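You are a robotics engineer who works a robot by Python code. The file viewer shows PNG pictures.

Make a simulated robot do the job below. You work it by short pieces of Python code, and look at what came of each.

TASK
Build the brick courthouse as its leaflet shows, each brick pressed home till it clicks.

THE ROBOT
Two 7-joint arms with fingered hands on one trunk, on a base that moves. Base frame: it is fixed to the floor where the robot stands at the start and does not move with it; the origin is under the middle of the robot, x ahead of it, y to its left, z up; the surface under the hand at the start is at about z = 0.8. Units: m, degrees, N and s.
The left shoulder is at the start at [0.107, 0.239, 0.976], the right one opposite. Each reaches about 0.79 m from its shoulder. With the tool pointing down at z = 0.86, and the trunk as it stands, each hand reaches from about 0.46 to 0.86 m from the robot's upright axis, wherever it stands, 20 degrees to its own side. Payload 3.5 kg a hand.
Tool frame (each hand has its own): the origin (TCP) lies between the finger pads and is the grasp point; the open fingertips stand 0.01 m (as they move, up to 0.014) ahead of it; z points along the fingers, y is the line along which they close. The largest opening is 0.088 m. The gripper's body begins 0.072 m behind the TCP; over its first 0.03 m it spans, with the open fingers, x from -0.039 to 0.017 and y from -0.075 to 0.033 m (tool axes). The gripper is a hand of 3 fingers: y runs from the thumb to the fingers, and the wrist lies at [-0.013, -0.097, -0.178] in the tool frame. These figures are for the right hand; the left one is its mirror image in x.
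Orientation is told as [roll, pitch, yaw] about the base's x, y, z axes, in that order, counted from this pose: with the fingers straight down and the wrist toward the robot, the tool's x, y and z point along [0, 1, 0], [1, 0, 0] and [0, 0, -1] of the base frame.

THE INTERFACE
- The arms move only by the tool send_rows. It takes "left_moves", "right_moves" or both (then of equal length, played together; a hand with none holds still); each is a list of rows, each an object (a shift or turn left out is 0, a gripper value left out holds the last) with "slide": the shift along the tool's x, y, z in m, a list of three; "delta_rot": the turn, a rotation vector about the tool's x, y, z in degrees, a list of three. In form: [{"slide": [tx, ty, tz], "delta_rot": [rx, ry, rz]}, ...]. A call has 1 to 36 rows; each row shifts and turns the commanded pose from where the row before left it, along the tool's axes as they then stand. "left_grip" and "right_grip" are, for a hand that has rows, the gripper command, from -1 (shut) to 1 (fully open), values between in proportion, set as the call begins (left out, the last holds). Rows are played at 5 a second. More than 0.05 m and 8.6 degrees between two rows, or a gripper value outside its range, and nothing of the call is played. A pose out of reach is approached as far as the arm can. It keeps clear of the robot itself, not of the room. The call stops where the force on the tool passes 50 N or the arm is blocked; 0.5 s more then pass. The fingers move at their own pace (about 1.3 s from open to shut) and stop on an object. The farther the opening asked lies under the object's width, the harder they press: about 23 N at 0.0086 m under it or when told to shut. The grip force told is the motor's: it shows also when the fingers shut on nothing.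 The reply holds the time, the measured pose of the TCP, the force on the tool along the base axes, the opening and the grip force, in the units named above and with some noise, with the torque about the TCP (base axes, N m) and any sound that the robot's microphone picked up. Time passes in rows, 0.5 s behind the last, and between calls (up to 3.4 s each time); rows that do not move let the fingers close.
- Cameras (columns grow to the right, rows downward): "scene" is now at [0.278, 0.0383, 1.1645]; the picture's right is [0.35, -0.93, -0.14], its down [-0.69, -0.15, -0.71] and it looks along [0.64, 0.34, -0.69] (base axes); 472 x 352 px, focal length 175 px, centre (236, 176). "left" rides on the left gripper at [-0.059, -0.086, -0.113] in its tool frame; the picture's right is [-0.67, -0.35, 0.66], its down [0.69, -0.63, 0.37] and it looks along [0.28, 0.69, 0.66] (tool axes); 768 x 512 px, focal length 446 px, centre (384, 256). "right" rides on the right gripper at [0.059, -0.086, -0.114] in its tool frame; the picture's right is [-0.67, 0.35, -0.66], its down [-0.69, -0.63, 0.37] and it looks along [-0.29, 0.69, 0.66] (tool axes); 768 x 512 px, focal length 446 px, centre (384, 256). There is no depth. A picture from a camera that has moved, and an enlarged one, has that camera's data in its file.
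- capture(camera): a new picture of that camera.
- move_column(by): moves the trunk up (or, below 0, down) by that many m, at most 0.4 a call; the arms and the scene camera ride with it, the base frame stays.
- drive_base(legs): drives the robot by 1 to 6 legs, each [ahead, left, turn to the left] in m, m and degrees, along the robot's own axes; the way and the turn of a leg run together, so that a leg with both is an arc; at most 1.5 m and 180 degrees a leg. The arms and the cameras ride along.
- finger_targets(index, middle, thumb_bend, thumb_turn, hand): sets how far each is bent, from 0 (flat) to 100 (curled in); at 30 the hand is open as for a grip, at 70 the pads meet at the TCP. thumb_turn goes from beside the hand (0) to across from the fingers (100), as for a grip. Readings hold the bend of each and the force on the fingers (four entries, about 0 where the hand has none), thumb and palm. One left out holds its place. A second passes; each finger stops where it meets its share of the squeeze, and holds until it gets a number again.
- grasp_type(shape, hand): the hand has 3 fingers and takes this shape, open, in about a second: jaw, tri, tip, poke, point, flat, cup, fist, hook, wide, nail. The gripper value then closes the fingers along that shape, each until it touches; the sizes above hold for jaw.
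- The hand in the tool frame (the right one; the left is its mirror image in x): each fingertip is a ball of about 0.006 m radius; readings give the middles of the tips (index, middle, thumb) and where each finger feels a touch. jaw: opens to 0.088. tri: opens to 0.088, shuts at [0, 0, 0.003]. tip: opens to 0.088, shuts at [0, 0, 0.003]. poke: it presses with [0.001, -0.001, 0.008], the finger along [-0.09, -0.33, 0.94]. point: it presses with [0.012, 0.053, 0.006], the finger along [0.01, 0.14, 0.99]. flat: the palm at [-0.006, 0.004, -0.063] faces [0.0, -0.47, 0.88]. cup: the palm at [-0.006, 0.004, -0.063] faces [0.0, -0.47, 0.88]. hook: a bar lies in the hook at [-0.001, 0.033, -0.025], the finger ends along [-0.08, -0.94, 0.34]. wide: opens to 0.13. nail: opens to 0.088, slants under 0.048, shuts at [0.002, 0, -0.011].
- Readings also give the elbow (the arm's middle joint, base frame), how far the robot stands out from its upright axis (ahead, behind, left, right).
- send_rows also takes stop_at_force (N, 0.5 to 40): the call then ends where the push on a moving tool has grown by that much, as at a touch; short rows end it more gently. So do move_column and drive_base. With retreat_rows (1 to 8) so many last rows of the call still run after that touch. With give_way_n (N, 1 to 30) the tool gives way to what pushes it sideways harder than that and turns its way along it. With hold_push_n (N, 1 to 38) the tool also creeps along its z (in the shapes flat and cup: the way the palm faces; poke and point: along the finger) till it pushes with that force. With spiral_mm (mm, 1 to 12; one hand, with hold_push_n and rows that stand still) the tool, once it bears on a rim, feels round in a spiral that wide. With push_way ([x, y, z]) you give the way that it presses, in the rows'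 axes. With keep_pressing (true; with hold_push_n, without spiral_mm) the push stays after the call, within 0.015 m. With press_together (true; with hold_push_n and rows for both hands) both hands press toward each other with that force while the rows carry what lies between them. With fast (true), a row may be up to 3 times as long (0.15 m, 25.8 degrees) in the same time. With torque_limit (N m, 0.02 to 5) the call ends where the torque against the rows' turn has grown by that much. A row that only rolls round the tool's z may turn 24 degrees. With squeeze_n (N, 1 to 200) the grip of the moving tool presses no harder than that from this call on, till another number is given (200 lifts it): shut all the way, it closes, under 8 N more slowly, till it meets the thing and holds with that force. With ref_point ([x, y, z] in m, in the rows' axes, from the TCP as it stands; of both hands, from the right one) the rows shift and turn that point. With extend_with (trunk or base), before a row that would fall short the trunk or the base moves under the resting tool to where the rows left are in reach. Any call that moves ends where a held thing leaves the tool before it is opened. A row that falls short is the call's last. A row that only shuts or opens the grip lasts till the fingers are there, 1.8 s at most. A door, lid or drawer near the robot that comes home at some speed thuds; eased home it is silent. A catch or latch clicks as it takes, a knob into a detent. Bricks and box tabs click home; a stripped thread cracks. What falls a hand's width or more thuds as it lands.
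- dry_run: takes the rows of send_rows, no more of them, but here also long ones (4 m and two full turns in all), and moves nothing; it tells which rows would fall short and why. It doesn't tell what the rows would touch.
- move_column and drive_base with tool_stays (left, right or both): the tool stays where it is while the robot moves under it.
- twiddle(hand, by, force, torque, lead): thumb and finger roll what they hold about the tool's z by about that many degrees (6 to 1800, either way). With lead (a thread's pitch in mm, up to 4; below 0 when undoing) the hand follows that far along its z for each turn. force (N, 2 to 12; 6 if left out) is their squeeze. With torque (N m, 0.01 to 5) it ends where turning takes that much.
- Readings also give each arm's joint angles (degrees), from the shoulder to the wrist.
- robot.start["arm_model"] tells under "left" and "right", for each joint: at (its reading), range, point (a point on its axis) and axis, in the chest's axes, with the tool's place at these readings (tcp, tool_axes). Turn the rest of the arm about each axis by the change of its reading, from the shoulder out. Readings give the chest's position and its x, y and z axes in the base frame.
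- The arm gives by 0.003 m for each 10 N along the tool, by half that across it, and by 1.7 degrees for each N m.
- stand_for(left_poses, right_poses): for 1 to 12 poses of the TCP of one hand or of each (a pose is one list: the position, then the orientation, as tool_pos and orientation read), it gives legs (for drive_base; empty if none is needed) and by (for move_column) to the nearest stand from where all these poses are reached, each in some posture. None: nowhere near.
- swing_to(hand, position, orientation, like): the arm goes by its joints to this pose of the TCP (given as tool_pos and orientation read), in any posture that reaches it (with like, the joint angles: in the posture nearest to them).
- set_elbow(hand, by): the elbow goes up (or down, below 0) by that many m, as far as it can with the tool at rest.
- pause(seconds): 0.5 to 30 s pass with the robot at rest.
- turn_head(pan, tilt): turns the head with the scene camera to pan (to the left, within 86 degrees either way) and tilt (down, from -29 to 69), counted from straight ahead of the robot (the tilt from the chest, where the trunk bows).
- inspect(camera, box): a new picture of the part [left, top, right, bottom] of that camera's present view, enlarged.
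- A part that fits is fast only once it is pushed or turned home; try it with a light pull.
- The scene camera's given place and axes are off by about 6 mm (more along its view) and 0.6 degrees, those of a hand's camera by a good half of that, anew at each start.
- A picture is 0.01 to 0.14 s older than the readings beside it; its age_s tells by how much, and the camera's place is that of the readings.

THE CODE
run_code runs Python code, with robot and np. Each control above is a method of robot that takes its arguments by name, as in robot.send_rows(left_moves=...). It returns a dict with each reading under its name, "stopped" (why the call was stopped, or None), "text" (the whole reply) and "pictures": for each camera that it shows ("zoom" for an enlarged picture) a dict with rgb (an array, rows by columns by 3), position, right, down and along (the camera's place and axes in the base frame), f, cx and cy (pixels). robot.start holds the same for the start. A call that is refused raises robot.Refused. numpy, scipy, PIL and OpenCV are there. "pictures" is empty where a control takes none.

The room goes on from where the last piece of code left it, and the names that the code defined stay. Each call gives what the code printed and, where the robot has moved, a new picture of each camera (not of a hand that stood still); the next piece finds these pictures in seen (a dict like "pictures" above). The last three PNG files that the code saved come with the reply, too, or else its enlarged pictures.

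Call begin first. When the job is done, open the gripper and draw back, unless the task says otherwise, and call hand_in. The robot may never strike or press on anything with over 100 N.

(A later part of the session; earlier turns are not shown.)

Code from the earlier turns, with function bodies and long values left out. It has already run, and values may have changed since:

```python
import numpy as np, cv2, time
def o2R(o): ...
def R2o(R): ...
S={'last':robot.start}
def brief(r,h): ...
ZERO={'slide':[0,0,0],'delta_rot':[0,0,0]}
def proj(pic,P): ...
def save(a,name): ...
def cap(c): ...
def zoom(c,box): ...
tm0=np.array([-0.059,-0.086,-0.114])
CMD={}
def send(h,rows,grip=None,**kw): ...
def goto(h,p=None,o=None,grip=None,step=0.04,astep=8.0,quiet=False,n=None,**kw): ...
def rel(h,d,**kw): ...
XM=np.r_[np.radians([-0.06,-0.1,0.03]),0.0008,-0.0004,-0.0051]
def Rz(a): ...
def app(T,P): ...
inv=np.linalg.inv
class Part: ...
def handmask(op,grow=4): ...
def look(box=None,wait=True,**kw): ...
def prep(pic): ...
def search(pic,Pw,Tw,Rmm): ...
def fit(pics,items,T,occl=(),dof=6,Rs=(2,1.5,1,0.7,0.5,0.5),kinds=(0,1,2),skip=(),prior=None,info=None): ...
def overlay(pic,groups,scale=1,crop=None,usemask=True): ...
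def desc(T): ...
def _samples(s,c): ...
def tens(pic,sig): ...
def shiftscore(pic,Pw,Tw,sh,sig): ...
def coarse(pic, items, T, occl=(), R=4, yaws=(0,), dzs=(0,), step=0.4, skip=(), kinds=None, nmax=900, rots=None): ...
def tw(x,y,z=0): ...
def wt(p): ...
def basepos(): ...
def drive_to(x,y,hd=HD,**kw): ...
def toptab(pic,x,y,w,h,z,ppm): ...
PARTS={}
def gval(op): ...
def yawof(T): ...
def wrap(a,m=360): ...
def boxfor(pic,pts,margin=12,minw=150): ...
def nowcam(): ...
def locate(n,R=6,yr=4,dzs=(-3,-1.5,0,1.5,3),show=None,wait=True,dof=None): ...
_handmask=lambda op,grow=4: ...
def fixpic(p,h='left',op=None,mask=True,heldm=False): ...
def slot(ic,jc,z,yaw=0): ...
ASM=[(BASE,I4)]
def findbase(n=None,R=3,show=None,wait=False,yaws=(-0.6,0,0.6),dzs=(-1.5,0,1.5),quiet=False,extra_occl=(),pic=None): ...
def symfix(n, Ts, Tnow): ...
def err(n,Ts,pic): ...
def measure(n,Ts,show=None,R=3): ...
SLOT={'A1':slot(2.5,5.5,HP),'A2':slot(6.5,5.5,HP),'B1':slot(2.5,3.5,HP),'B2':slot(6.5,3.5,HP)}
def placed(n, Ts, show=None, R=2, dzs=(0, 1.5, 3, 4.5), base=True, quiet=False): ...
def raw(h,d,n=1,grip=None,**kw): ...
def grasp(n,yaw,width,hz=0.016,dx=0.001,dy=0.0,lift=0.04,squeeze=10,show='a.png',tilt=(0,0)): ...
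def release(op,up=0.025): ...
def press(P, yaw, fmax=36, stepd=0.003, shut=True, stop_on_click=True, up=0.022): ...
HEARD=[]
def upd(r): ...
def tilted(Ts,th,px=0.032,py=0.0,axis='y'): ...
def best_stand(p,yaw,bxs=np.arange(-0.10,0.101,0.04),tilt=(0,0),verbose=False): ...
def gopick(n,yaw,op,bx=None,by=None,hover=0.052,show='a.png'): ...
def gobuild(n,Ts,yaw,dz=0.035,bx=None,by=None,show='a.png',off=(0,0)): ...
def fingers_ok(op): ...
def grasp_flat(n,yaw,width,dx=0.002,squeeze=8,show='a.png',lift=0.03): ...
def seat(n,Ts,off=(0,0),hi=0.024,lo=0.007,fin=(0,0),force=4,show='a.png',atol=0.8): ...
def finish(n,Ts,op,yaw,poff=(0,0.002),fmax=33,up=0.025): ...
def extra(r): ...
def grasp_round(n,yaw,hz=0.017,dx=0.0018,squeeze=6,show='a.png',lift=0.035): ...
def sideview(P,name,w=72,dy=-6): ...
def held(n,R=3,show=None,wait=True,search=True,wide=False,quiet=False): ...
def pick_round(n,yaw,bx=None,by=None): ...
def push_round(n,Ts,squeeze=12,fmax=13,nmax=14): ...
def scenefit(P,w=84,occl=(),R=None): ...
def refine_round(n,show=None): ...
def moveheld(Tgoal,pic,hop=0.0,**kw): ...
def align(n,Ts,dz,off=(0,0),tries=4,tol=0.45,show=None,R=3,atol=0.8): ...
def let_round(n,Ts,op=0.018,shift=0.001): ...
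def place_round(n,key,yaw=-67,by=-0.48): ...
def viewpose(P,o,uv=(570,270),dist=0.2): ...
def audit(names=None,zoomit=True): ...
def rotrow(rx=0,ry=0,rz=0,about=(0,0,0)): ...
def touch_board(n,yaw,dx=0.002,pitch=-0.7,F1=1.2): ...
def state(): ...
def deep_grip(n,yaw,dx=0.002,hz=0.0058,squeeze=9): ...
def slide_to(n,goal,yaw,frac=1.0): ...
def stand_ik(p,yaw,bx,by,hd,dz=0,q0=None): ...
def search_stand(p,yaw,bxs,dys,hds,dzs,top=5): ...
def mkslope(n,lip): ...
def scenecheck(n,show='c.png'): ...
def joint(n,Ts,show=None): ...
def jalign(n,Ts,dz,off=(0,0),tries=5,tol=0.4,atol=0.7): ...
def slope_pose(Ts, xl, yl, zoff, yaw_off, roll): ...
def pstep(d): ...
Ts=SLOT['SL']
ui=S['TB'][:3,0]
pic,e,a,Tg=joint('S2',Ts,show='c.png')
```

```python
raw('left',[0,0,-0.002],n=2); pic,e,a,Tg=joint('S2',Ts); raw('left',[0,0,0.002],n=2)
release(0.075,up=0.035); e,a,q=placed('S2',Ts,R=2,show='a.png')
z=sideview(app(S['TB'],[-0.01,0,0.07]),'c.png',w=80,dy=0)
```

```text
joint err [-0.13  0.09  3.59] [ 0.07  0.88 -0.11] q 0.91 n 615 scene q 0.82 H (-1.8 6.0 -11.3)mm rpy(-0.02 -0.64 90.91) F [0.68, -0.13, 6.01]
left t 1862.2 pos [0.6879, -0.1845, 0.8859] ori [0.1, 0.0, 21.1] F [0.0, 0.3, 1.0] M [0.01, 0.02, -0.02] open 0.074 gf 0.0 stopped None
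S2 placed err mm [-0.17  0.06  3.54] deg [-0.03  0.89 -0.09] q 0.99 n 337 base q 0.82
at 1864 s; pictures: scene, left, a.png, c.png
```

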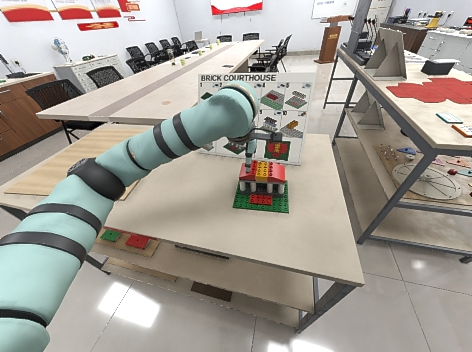

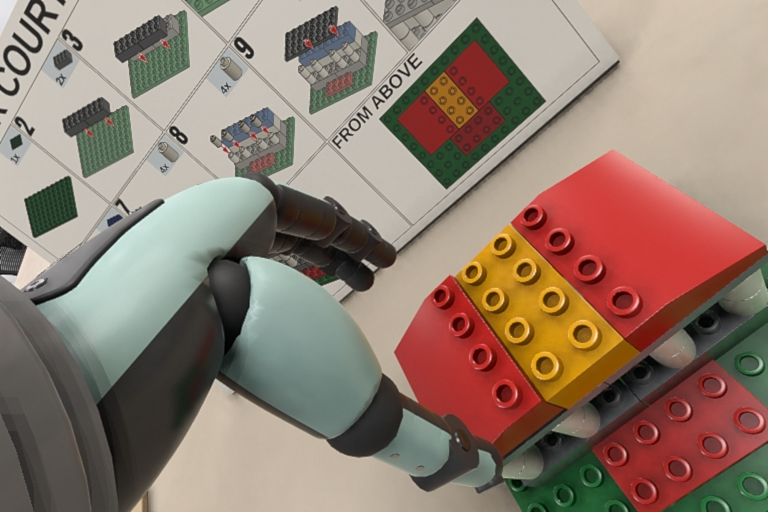

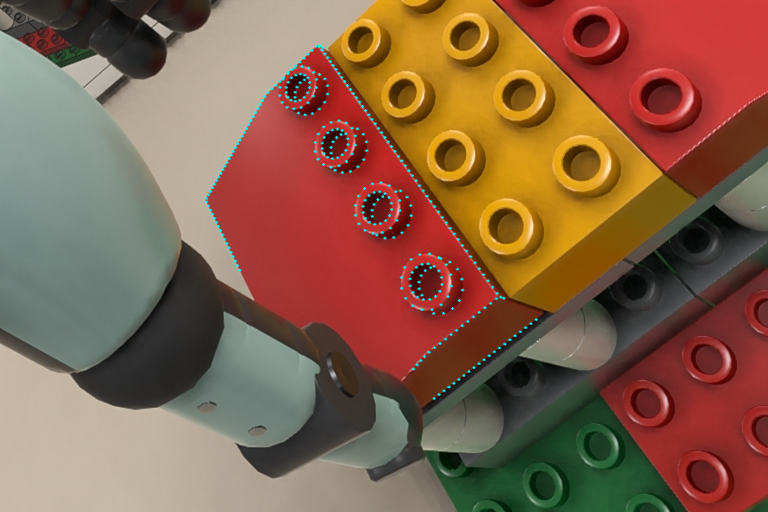

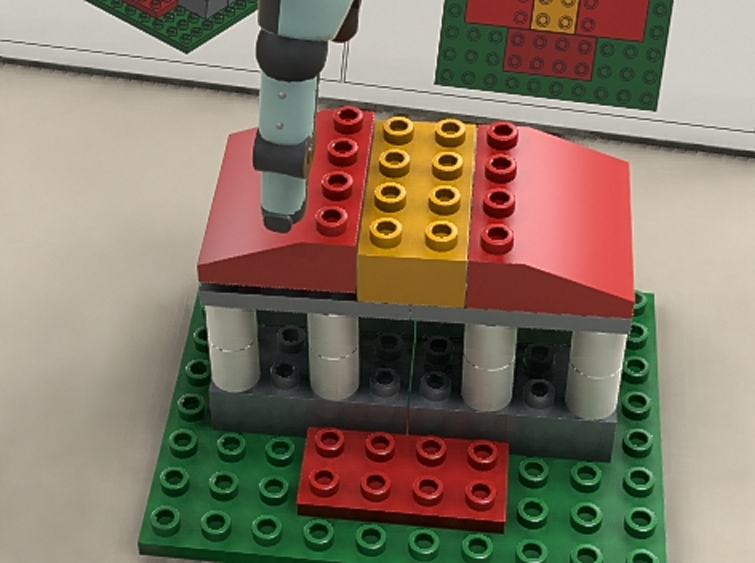

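```python
r=send('left',[ZERO]*3,gval(0.006),squeeze_n=8); r=send('left',[ZERO]*3,-1)
P,R=slope_pose(Ts,0.0035,0,0.0035,-90,21); p=P-R@[0.001,0.0015,0.0092]; print(R2o(R))
goto('left',np.r_[p[:2],p[2]+0.03],R,quiet=True); r=goto('left',p+[0,0,0.006],R,step=0.01); print(r['left_joint angles']); state()
down=0; n0=len(HEARD)
for k in range(18):
    r=pstep(0.002); down+=0.002; F=r['left_ft_force']
    if len(HEARD)>n0 or F[2]>37 or r['stopped'] or np.hypot(F[0],F[1])>11: break
z=sideview(app(S['TB'],[-0.01,0,0.07]),'b.png',w=80,dy=0)
raw('left',[0,0,down],n=5); raw('left',[0,0,0.025],n=2)
goto('left',CMD['left'][0]+[0,0,0.005],[0,0,22],quiet=True)
e,a,q=placed('S2',Ts,R=2,show='a.png')
z=sideview(app(S['TB'],[0.0,0,0.06]),'c.png',w=80,dy=0)
```

```text
[-21.      -0.0035  22.3682]
left t 1869.1 pos [0.6788, -0.1738, 0.9033] ori [-20.7, 0.0, 22.5] F [0.3, -0.2, 0.5] M [0.01, 0.0, -0.05] open 0.0 gf 7.4 stopped None
[77.4, 54.2, -36.4, 107.0, 85.1, -97.3, 100.4]
op 0.0 F [0.04, -0.09, 0.01] ff [0.0, 0.1, 0.0, 0.0, 0.0, 0.0] touch None tips [[-0.0045, 0.0036, 0.003], [0.0096, 0.0031, 0.0021], [0.0009, -0.0018, 0.0017]]
  F [-0.6, -0.3, 0.1] z 902.6 ff [0.0, 0.1, 0.0, 0.1, 0.0, 0.1] tips [[-4, 4, 3], [10, 3, 2], [1, -2, 2]]  None
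  F [-0.6, -0.2, -0.3] z 898.6 ff [0.0, 0.0, 0.0, 0.1, 0.1, 0.0] tips [[-4, 4, 3], [10, 3, 2], [1, -2, 2]]  None
  F [-0.1, 1.6, 2.0] z 898.4 ff [0.0, 0.0, 0.0, 0.1, 0.0, 0.0] tips [[-4, 4, 3], [10, 3, 2], [1, -2, 2]]  None
  F [0.3, 1.9, 5.1] z 898.2 ff [0.1, 0.0, 0.0, 0.0, 0.0, 0.0] tips [[-4, 4, 3], [10, 3, 2], [1, -2, 2]]  None
  F [0.4, 1.8, 9.5] z 898.0 ff [12.4, 0.1, 0.0, 0.1, 0.0, 0.0] tips [[-4, 4, 3], [10, 3, 2], [1, -2, 2]]  None
  F [-0.2, 1.6, 13.3] z 897.7 ff [14.2, 0.1, 0.0, 0.1, 0.0, 0.0] tips [[-4, 4, 3], [10, 3, 2], [1, -2, 2]]  None
  F [0.5, 1.8, 18.5] z 897.5 ff [17.7, 0.1, 0.0, 0.0, 14.3, 0.0] tips [[-4, 4, 3], [10, 3, 2], [1, -2, 2]]  None
  F [-0.3, 4.2, 19.4] z 897.3 ff [17.4, 0.0, 0.0, 0.0, 17.0, 0.1] tips [[-4, 4, 3], [10, 2, 2], [1, -2, 2]]  None
  F [0.5, 1.7, 23.7] z 896.6 ff [21.6, 0.0, 0.1, 0.0, 17.3, 0.1] tips [[-4, 4, 3], [10, 2, 2], [0, -2, 2]]  None
  F [-0.5, 3.0, 26.3] z 894.5 ff [24.1, 0.0, 0.1, 0.0, 17.2, 0.1] tips [[-4, 4, 3], [10, 2, 2], [1, -2, 2]]  None
   HEARD 1874.9 click
  F [-0.3, 4.1, 27.1] z 894.8 ff [23.7, 0.0, 0.0, 0.1, 19.2, 0.0] tips [[-4, 4, 3], [10, 2, 2], [0, -1, 2]] click None
S2 placed err mm [-0.22  0.27 -0.3 ] deg [ 0.13  0.69 -0.15] q 0.95 n 304 base q 0.78
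at 1879 s; pictures: scene, left, b.png, a.png, c.png
```

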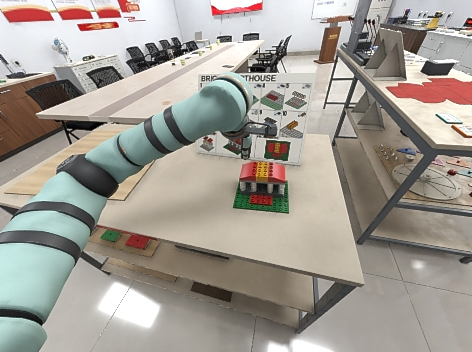

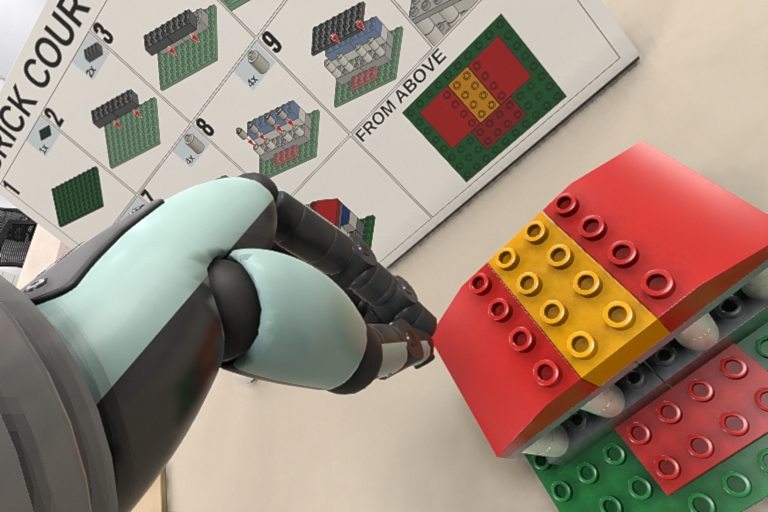

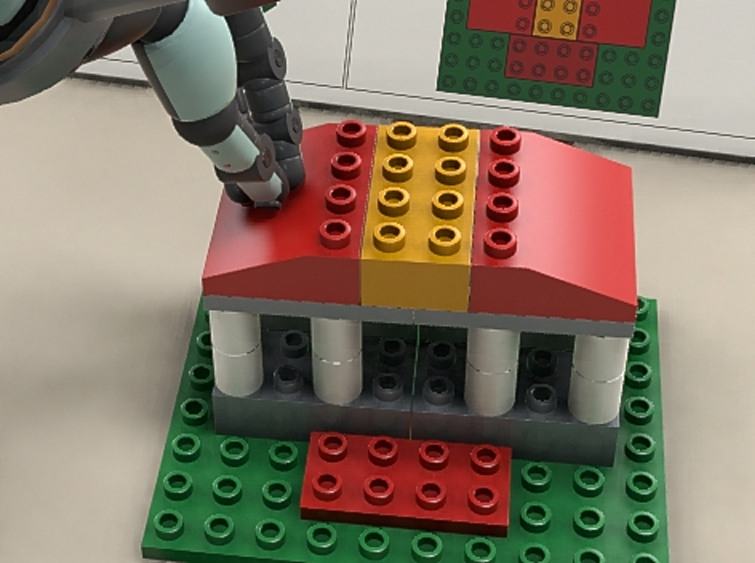

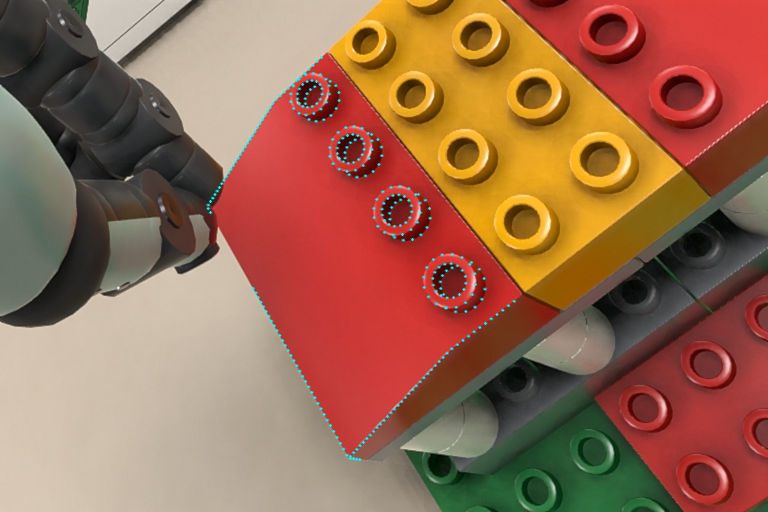

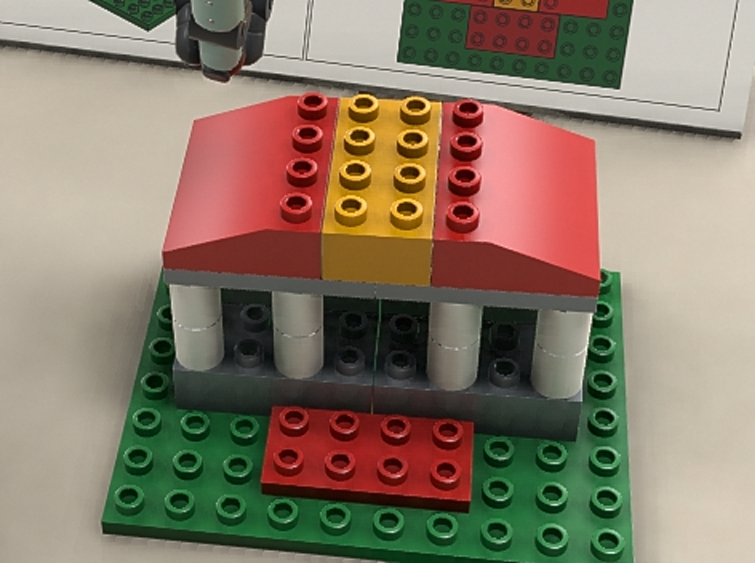

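```python
ASM.append((PARTS['S2'],SLOT['SL']))
goto('left',np.r_[CMD['left'][0][:2],0.965],grip=gval(0.04),quiet=True)
Pc=app(S['TB'],[0,0.0,0.045]); Ti=inv(S['TB'])
for o,uv,dist in [([0,0,55],(560,130),0.26),([0,0,-25],(560,130),0.26),([0,0,-55],(560,130),0.26),([0,0,20],(560,130),0.26)]:
    p=viewpose(Pc,o,uv,dist); R=o2R(o); cam=p+R@(tm0+XM[3:])
    print(o,'tcp',app(Ti,p).round(3),'cam',app(Ti,cam).round(3),wt(p).round(3))
print(len(HEARD),HEARD)
```

```text
[0, 0, 55] tcp [-0.037 -0.125  0.117] cam [ 0.059 -0.166  0.236] [ 0.453 -0.396]
[0, 0, -25] tcp [-0.13   0.015  0.117] cam [-0.153 -0.087  0.236] [ 0.586 -0.293]
[0, 0, -55] tcp [-0.105  0.077  0.117] cam [-0.176  0.002  0.236] [ 0.65  -0.312]
[0, 0, 20] tcp [-0.102 -0.081  0.117] cam [-0.047 -0.17   0.236] [ 0.492 -0.327]
20 [(328.9, 'click'), (399.9, 'click'), (501.4, 'click'), (573.1, 'click'), (652.2, 'click'), (715.0, 'click'), (779.7, 'click'), (837.2, 'click'), (902.6, 'click'), (966.2, 'click'), (1025.1, 'click'), (1087.9, 'click'), (1147.5, 'click'), (1204.8, 'click'), (1274.0, 'click'), (1479.9, 'click'), (1630.0, 'click'), (1700.4, 'click'), (1772.5, 'click'), (1874.9, 'click')]
at 1879 s; pictures: scene, left
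```

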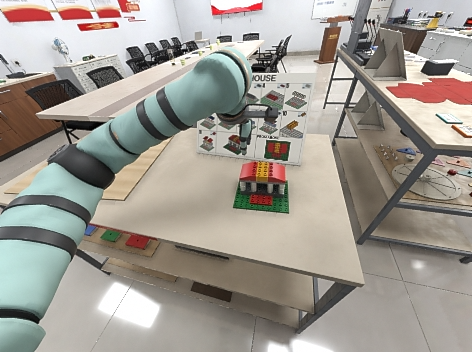

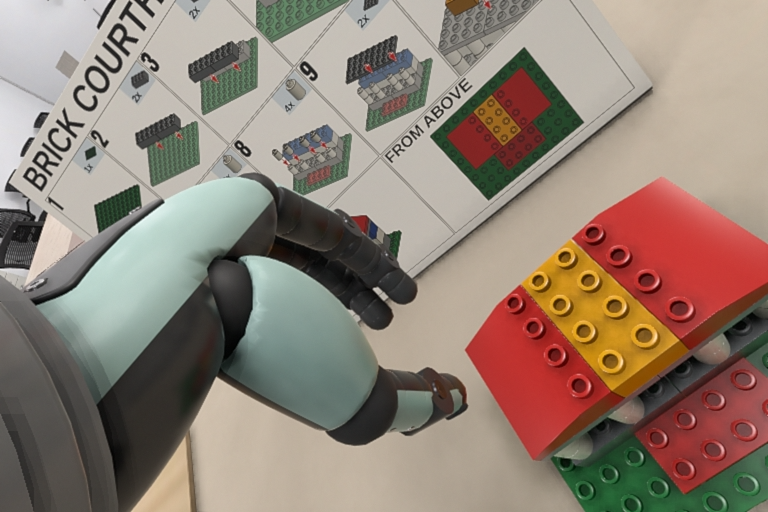

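```python
def lowview(o,name,uv=(430,95),dist=0.27):
    p=viewpose(Pc,o,uv,dist); l=app(inv(S['TB']),p); print('tcp in build frame',l.round(3),wt(p).round(3))
    if max(abs(l[0])-0.08,abs(l[1])-0.064)<0.07 or p[2]<0.84: print('too near'); return
    goto('left',np.r_[p[:2],0.965],o,quiet=True); r=goto('left',p,o,step=0.02); print(r['left_joint angles'],r['left_elbow'])
    audit()
    pts=np.concatenate([app(S['TB']@b,a.P) for a,b in ASM]); z=look(boxfor(nowcam(),pts,margin=5)); save(z['rgb'],name)
    goto('left',np.r_[p[:2],0.965],o,quiet=True)
b=basepos(); goto('left',tw(b[0]+0.55,b[1]+0.2,0.965),[0,0,0],quiet=True)
drive_to(-0.12,-0.42)
lowview([0,0,-55],'a.png')
lowview([0,0,5],'b.png')
```

```text
base at [-0.12  -0.417 18.1  ] None []
tcp in build frame [-0.149  0.034  0.077] [ 0.604 -0.272]
too near
tcp in build frame [-0.104 -0.112  0.077] [ 0.462 -0.328]
too near
at 1883 s; pictures: scene, right, left
```

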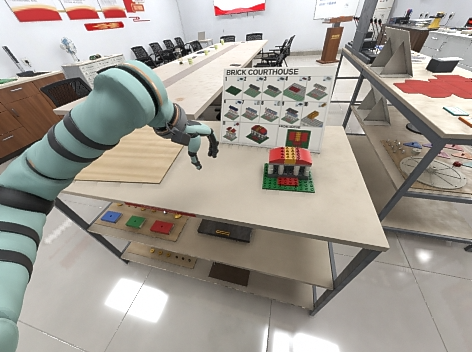

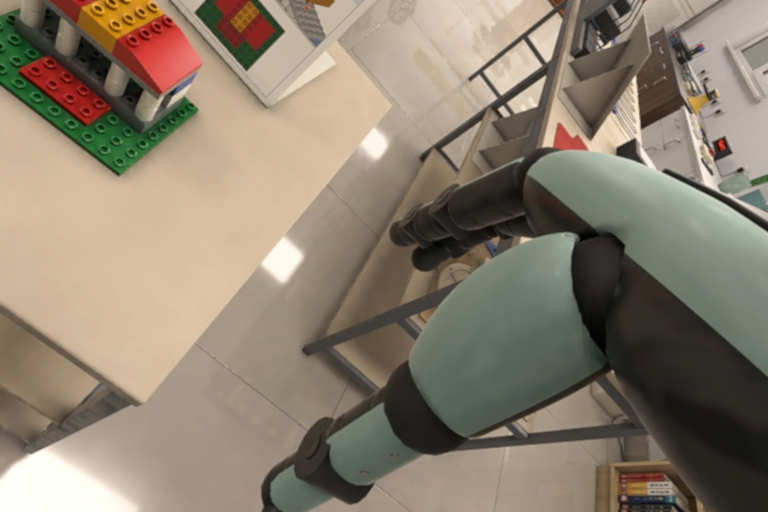

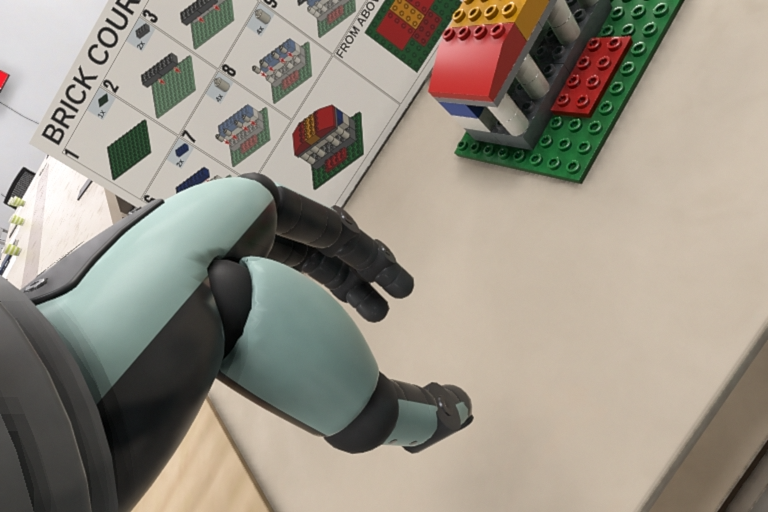

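```python
z=zoom('right',[0,0,240,180]); save(z['rgb'],'c.png')
lowview([0,0,-45],'a.png',uv=(430,105),dist=0.31)
lowview([0,0,5],'b.png',uv=(430,105),dist=0.33)
```

```text
tcp in build frame [-0.179 -0.007  0.103] [ 0.56  -0.244]
left t 1885.6 pos [0.6086, -0.0597, 0.9026] ori [0.0, 0.1, -45.2] F [0.9, -0.6, -0.2] M [-0.02, 0.01, 0.01] open 0.0383 gf 0.1 stopped None
[82.3, 41.9, -20.9, 66.0, 111.1, -107.5, 0.4] [0.2833, 0.0218, 0.9604]
base (684.1 -222.3 801.7)mm rpy(0.11 -0.06 -67.64) score 0.63 q 0.50 n 2369
G1 dz 0.0 score 0.74 n 89 | G2 hidden
G3 dz 0.0 score 0.56 n 248 | G4 dz -0.2 score 0.55 n 133 | RP dz -0.2 score 0.81 n 519 | W2 dz 0.1 score 0.73 n 76 | W1 hidden
Bl2 dz 0.1 score 0.79 n 58 | Bl1 hidden
Rh dz 0.4 score 0.79 n 58 | Rb dz -0.4 score 0.74 n 35 | Ra dz -0.4 score 0.68 n 41 | Rd dz 0.2 score 0.60 n 31 | Re dz -0.3 score 0.78 n 35 | Rg hidden
Rc hidden
Rf hidden
P1 dz 0.2 score 0.83 n 119 | P2 dz -0.2 score 0.75 n 62 | Y dz -0.2 score 0.83 n 448 | S1 dz -0.2 score 0.70 n 300 | S2 dz -0.1 score 0.66 n 344 | 
tcp in build frame [-0.115 -0.158  0.112] [ 0.415 -0.32 ]
left t 1890.4 pos [0.4939, -0.1753, 0.9139] ori [0.0, 0.1, 4.8] F [-0.7, -0.5, 0.1] M [-0.01, -0.02, 0.0] open 0.0383 gf 0.1 stopped None
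[87.4, 56.6, -45.5, 121.4, 98.1, -114.0, 100.9] [0.2498, 0.0624, 1.0015]
base (683.4 -222.1 801.2)mm rpy(0.07 -0.03 -67.63) score 0.63 q 0.43 n 2622
G1 dz -0.1 score 0.60 n 70 | G2 hidden
G3 dz -0.1 score 0.54 n 333 | G4 dz -0.1 score 0.51 n 321 | RP dz -0.2 score 0.80 n 508 | W2 dz 0.5 score 0.72 n 74 | W1 hidden
Bl2 dz 0.7 score 0.70 n 58 | Bl1 hidden
Rh dz 0.3 score 0.70 n 59 | Rb dz 0.3 score 0.75 n 58 | Ra dz 0.3 score 0.73 n 58 | Rd dz 0.2 score 0.50 n 59 | Re dz -0.4 score 0.86 n 37 | Rg dz 0.0 score 0.81 n 29 | Rc dz -0.3 score 0.80 n 29 | Rf dz -0.4 score 0.44 n 29 | P1 dz 0.1 score 0.77 n 119 | P2 dz 0.2 score 0.88 n 54 | Y dz -0.2 score 0.87 n 490 | S1 dz -0.2 score 0.80 n 280 | S2 dz -0.2 score 0.79 n 363 |
at 1892 s; pictures: scene, left, c.png, a.png, b.png
```

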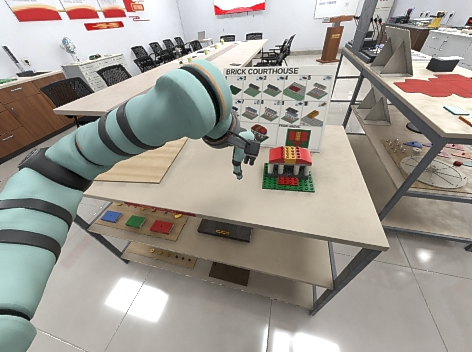

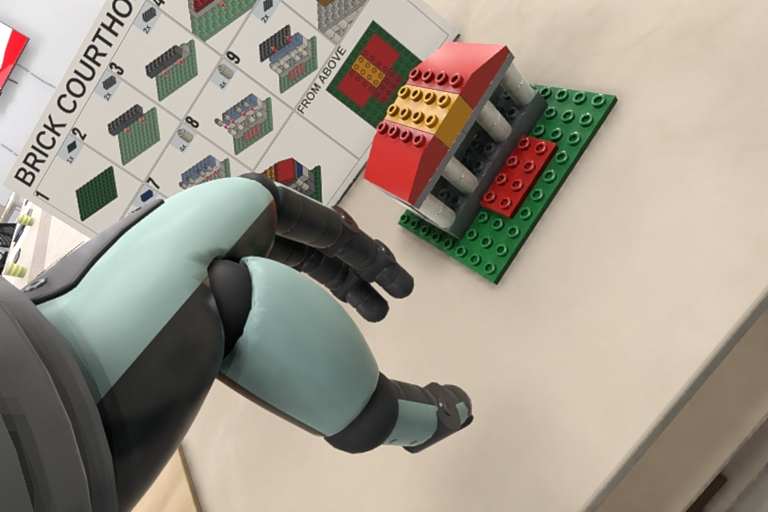

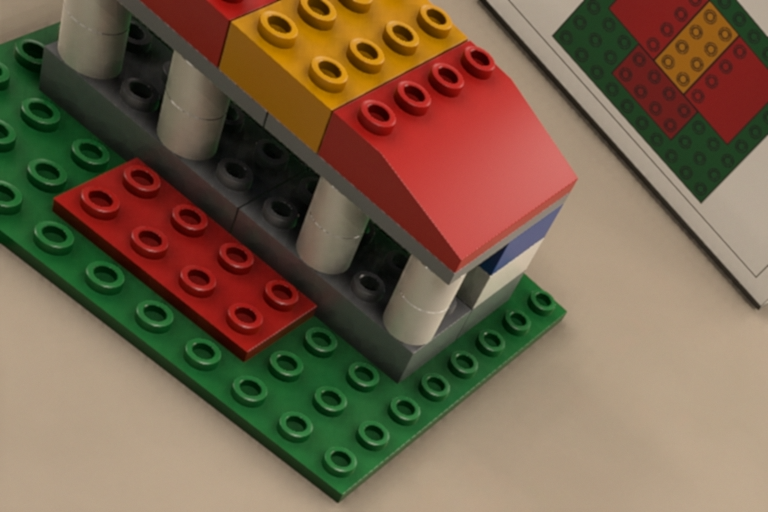

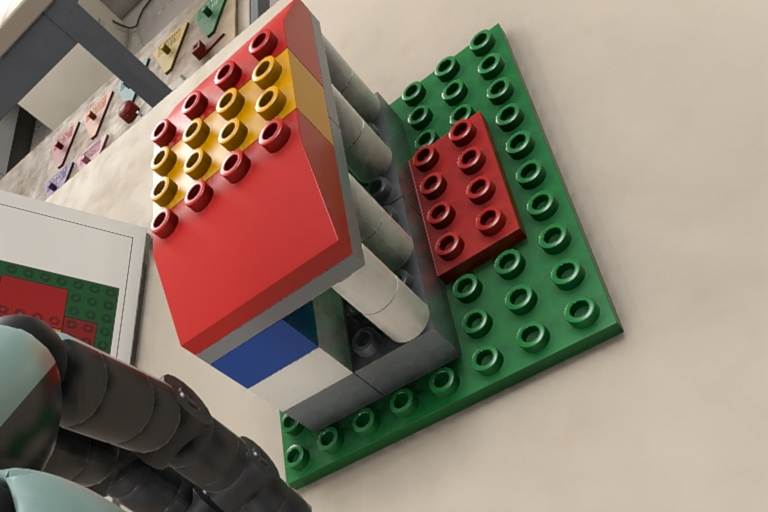

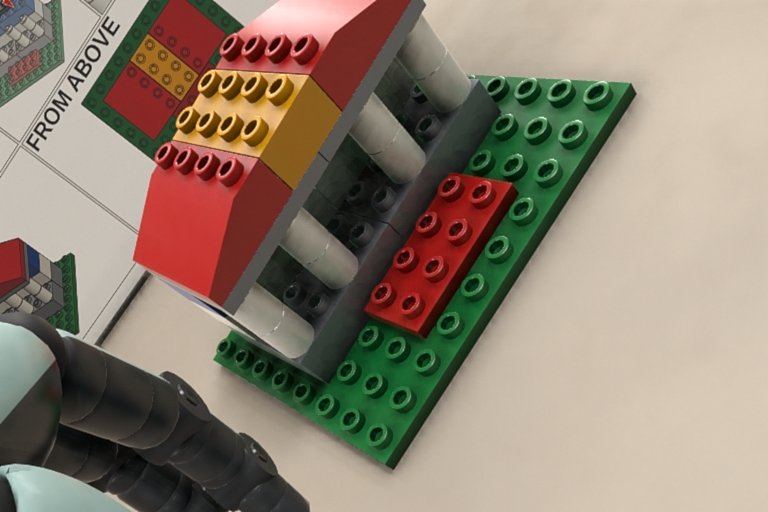

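```python
b=basepos()
r=goto('left',tw(b[0]+0.50,b[1]+0.36,1.03),[0,0,10],grip=1); r=send('left',[ZERO]*3,1)
r=upd(robot.pause(seconds=3)); brief(r,'left'); brief(r,'right')
sc=cap('scene'); uv=proj(sc,app(S['TB'],[0,0,0.045]))[0]
z=zoom('scene',[uv[0]-50,uv[1]-48,uv[0]+50,uv[1]+27]); save(cv2.resize(z['rgb'],None,fx=2,fy=2,interpolation=cv2.INTER_CUBIC),'a.png')
z=zoom('scene',[50,60,400,320]); save(cv2.resize(z['rgb'],None,fx=2,fy=2,interpolation=cv2.INTER_CUBIC),'b.png')
print(desc(S['TB']))
```

```text
left t 1894.8 pos [0.3779, 0.0634, 1.0294] ori [-0.3, 0.0, 10.0] F [-0.9, -0.8, 0.2] M [0.02, 0.0, 0.0] open 0.0815 gf 0.1 stopped None
left t 1898.8 pos [0.3777, 0.0633, 1.0292] ori [-0.3, 0.1, 10.0] F [0.7, -0.1, -0.3] M [0.01, 0.0, -0.01] open 0.0814 gf 0.1 stopped None
right t 1898.8 pos [0.5449, -0.5155, 1.1077] ori [0.2, 0.4, 17.6] F [0.4, -0.1, -0.4] M [-0.01, -0.03, 0.0] open 0.0877 gf 0.1 stopped None
(683.4 -222.1 801.2)mm rpy(0.07 -0.03 -67.63)
at 1900 s; pictures: scene, left, a.png, b.png
```

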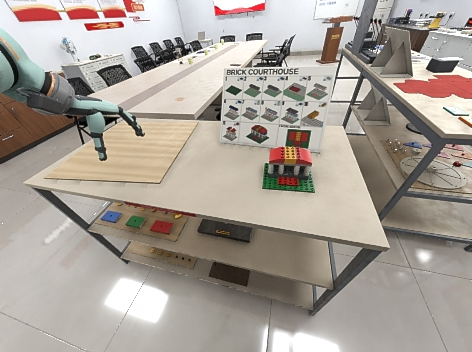

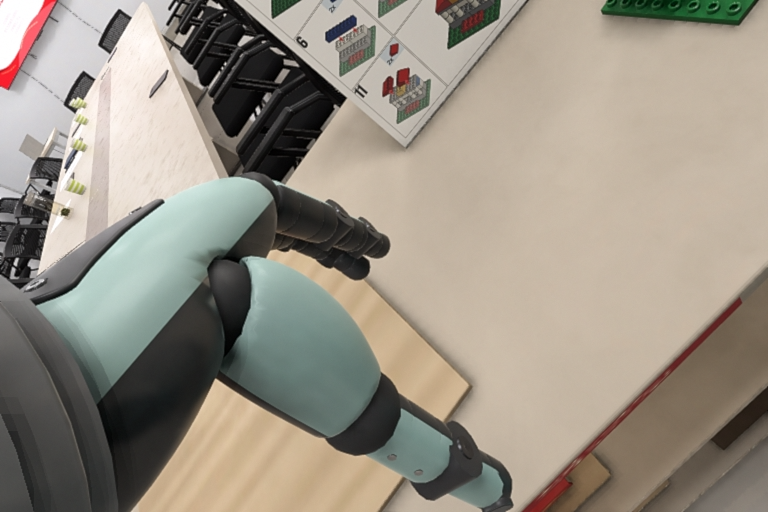

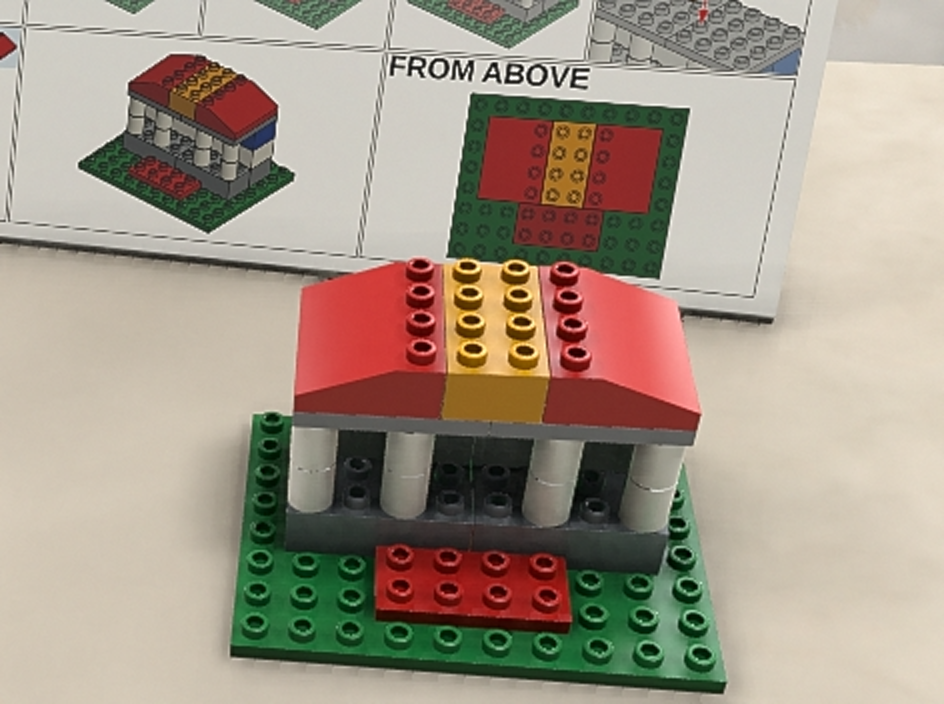

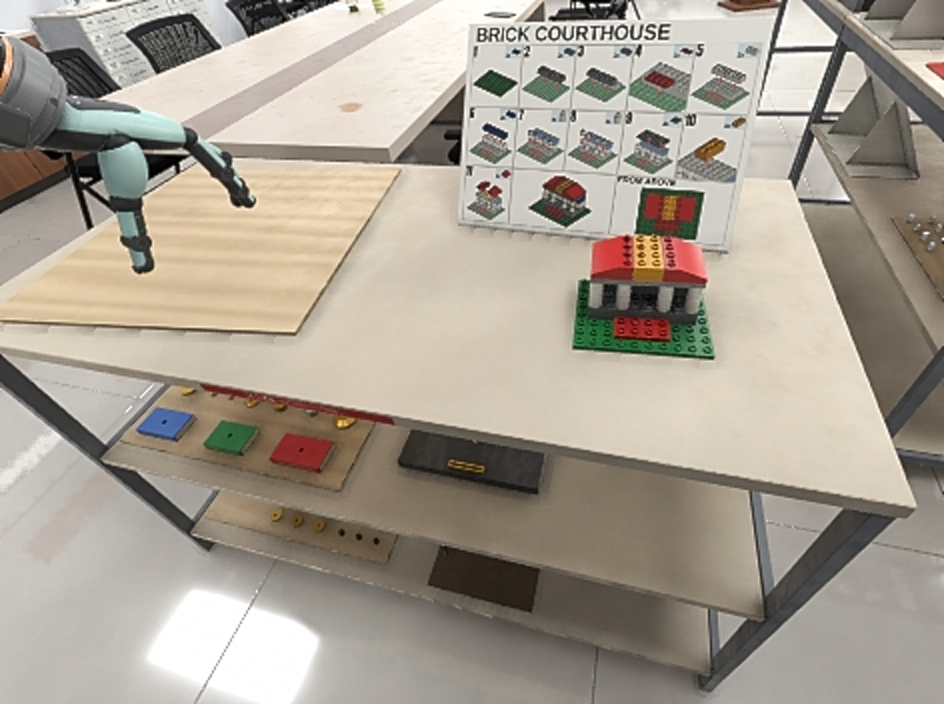

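Request:
hand_in()

```text
Handed in.
```

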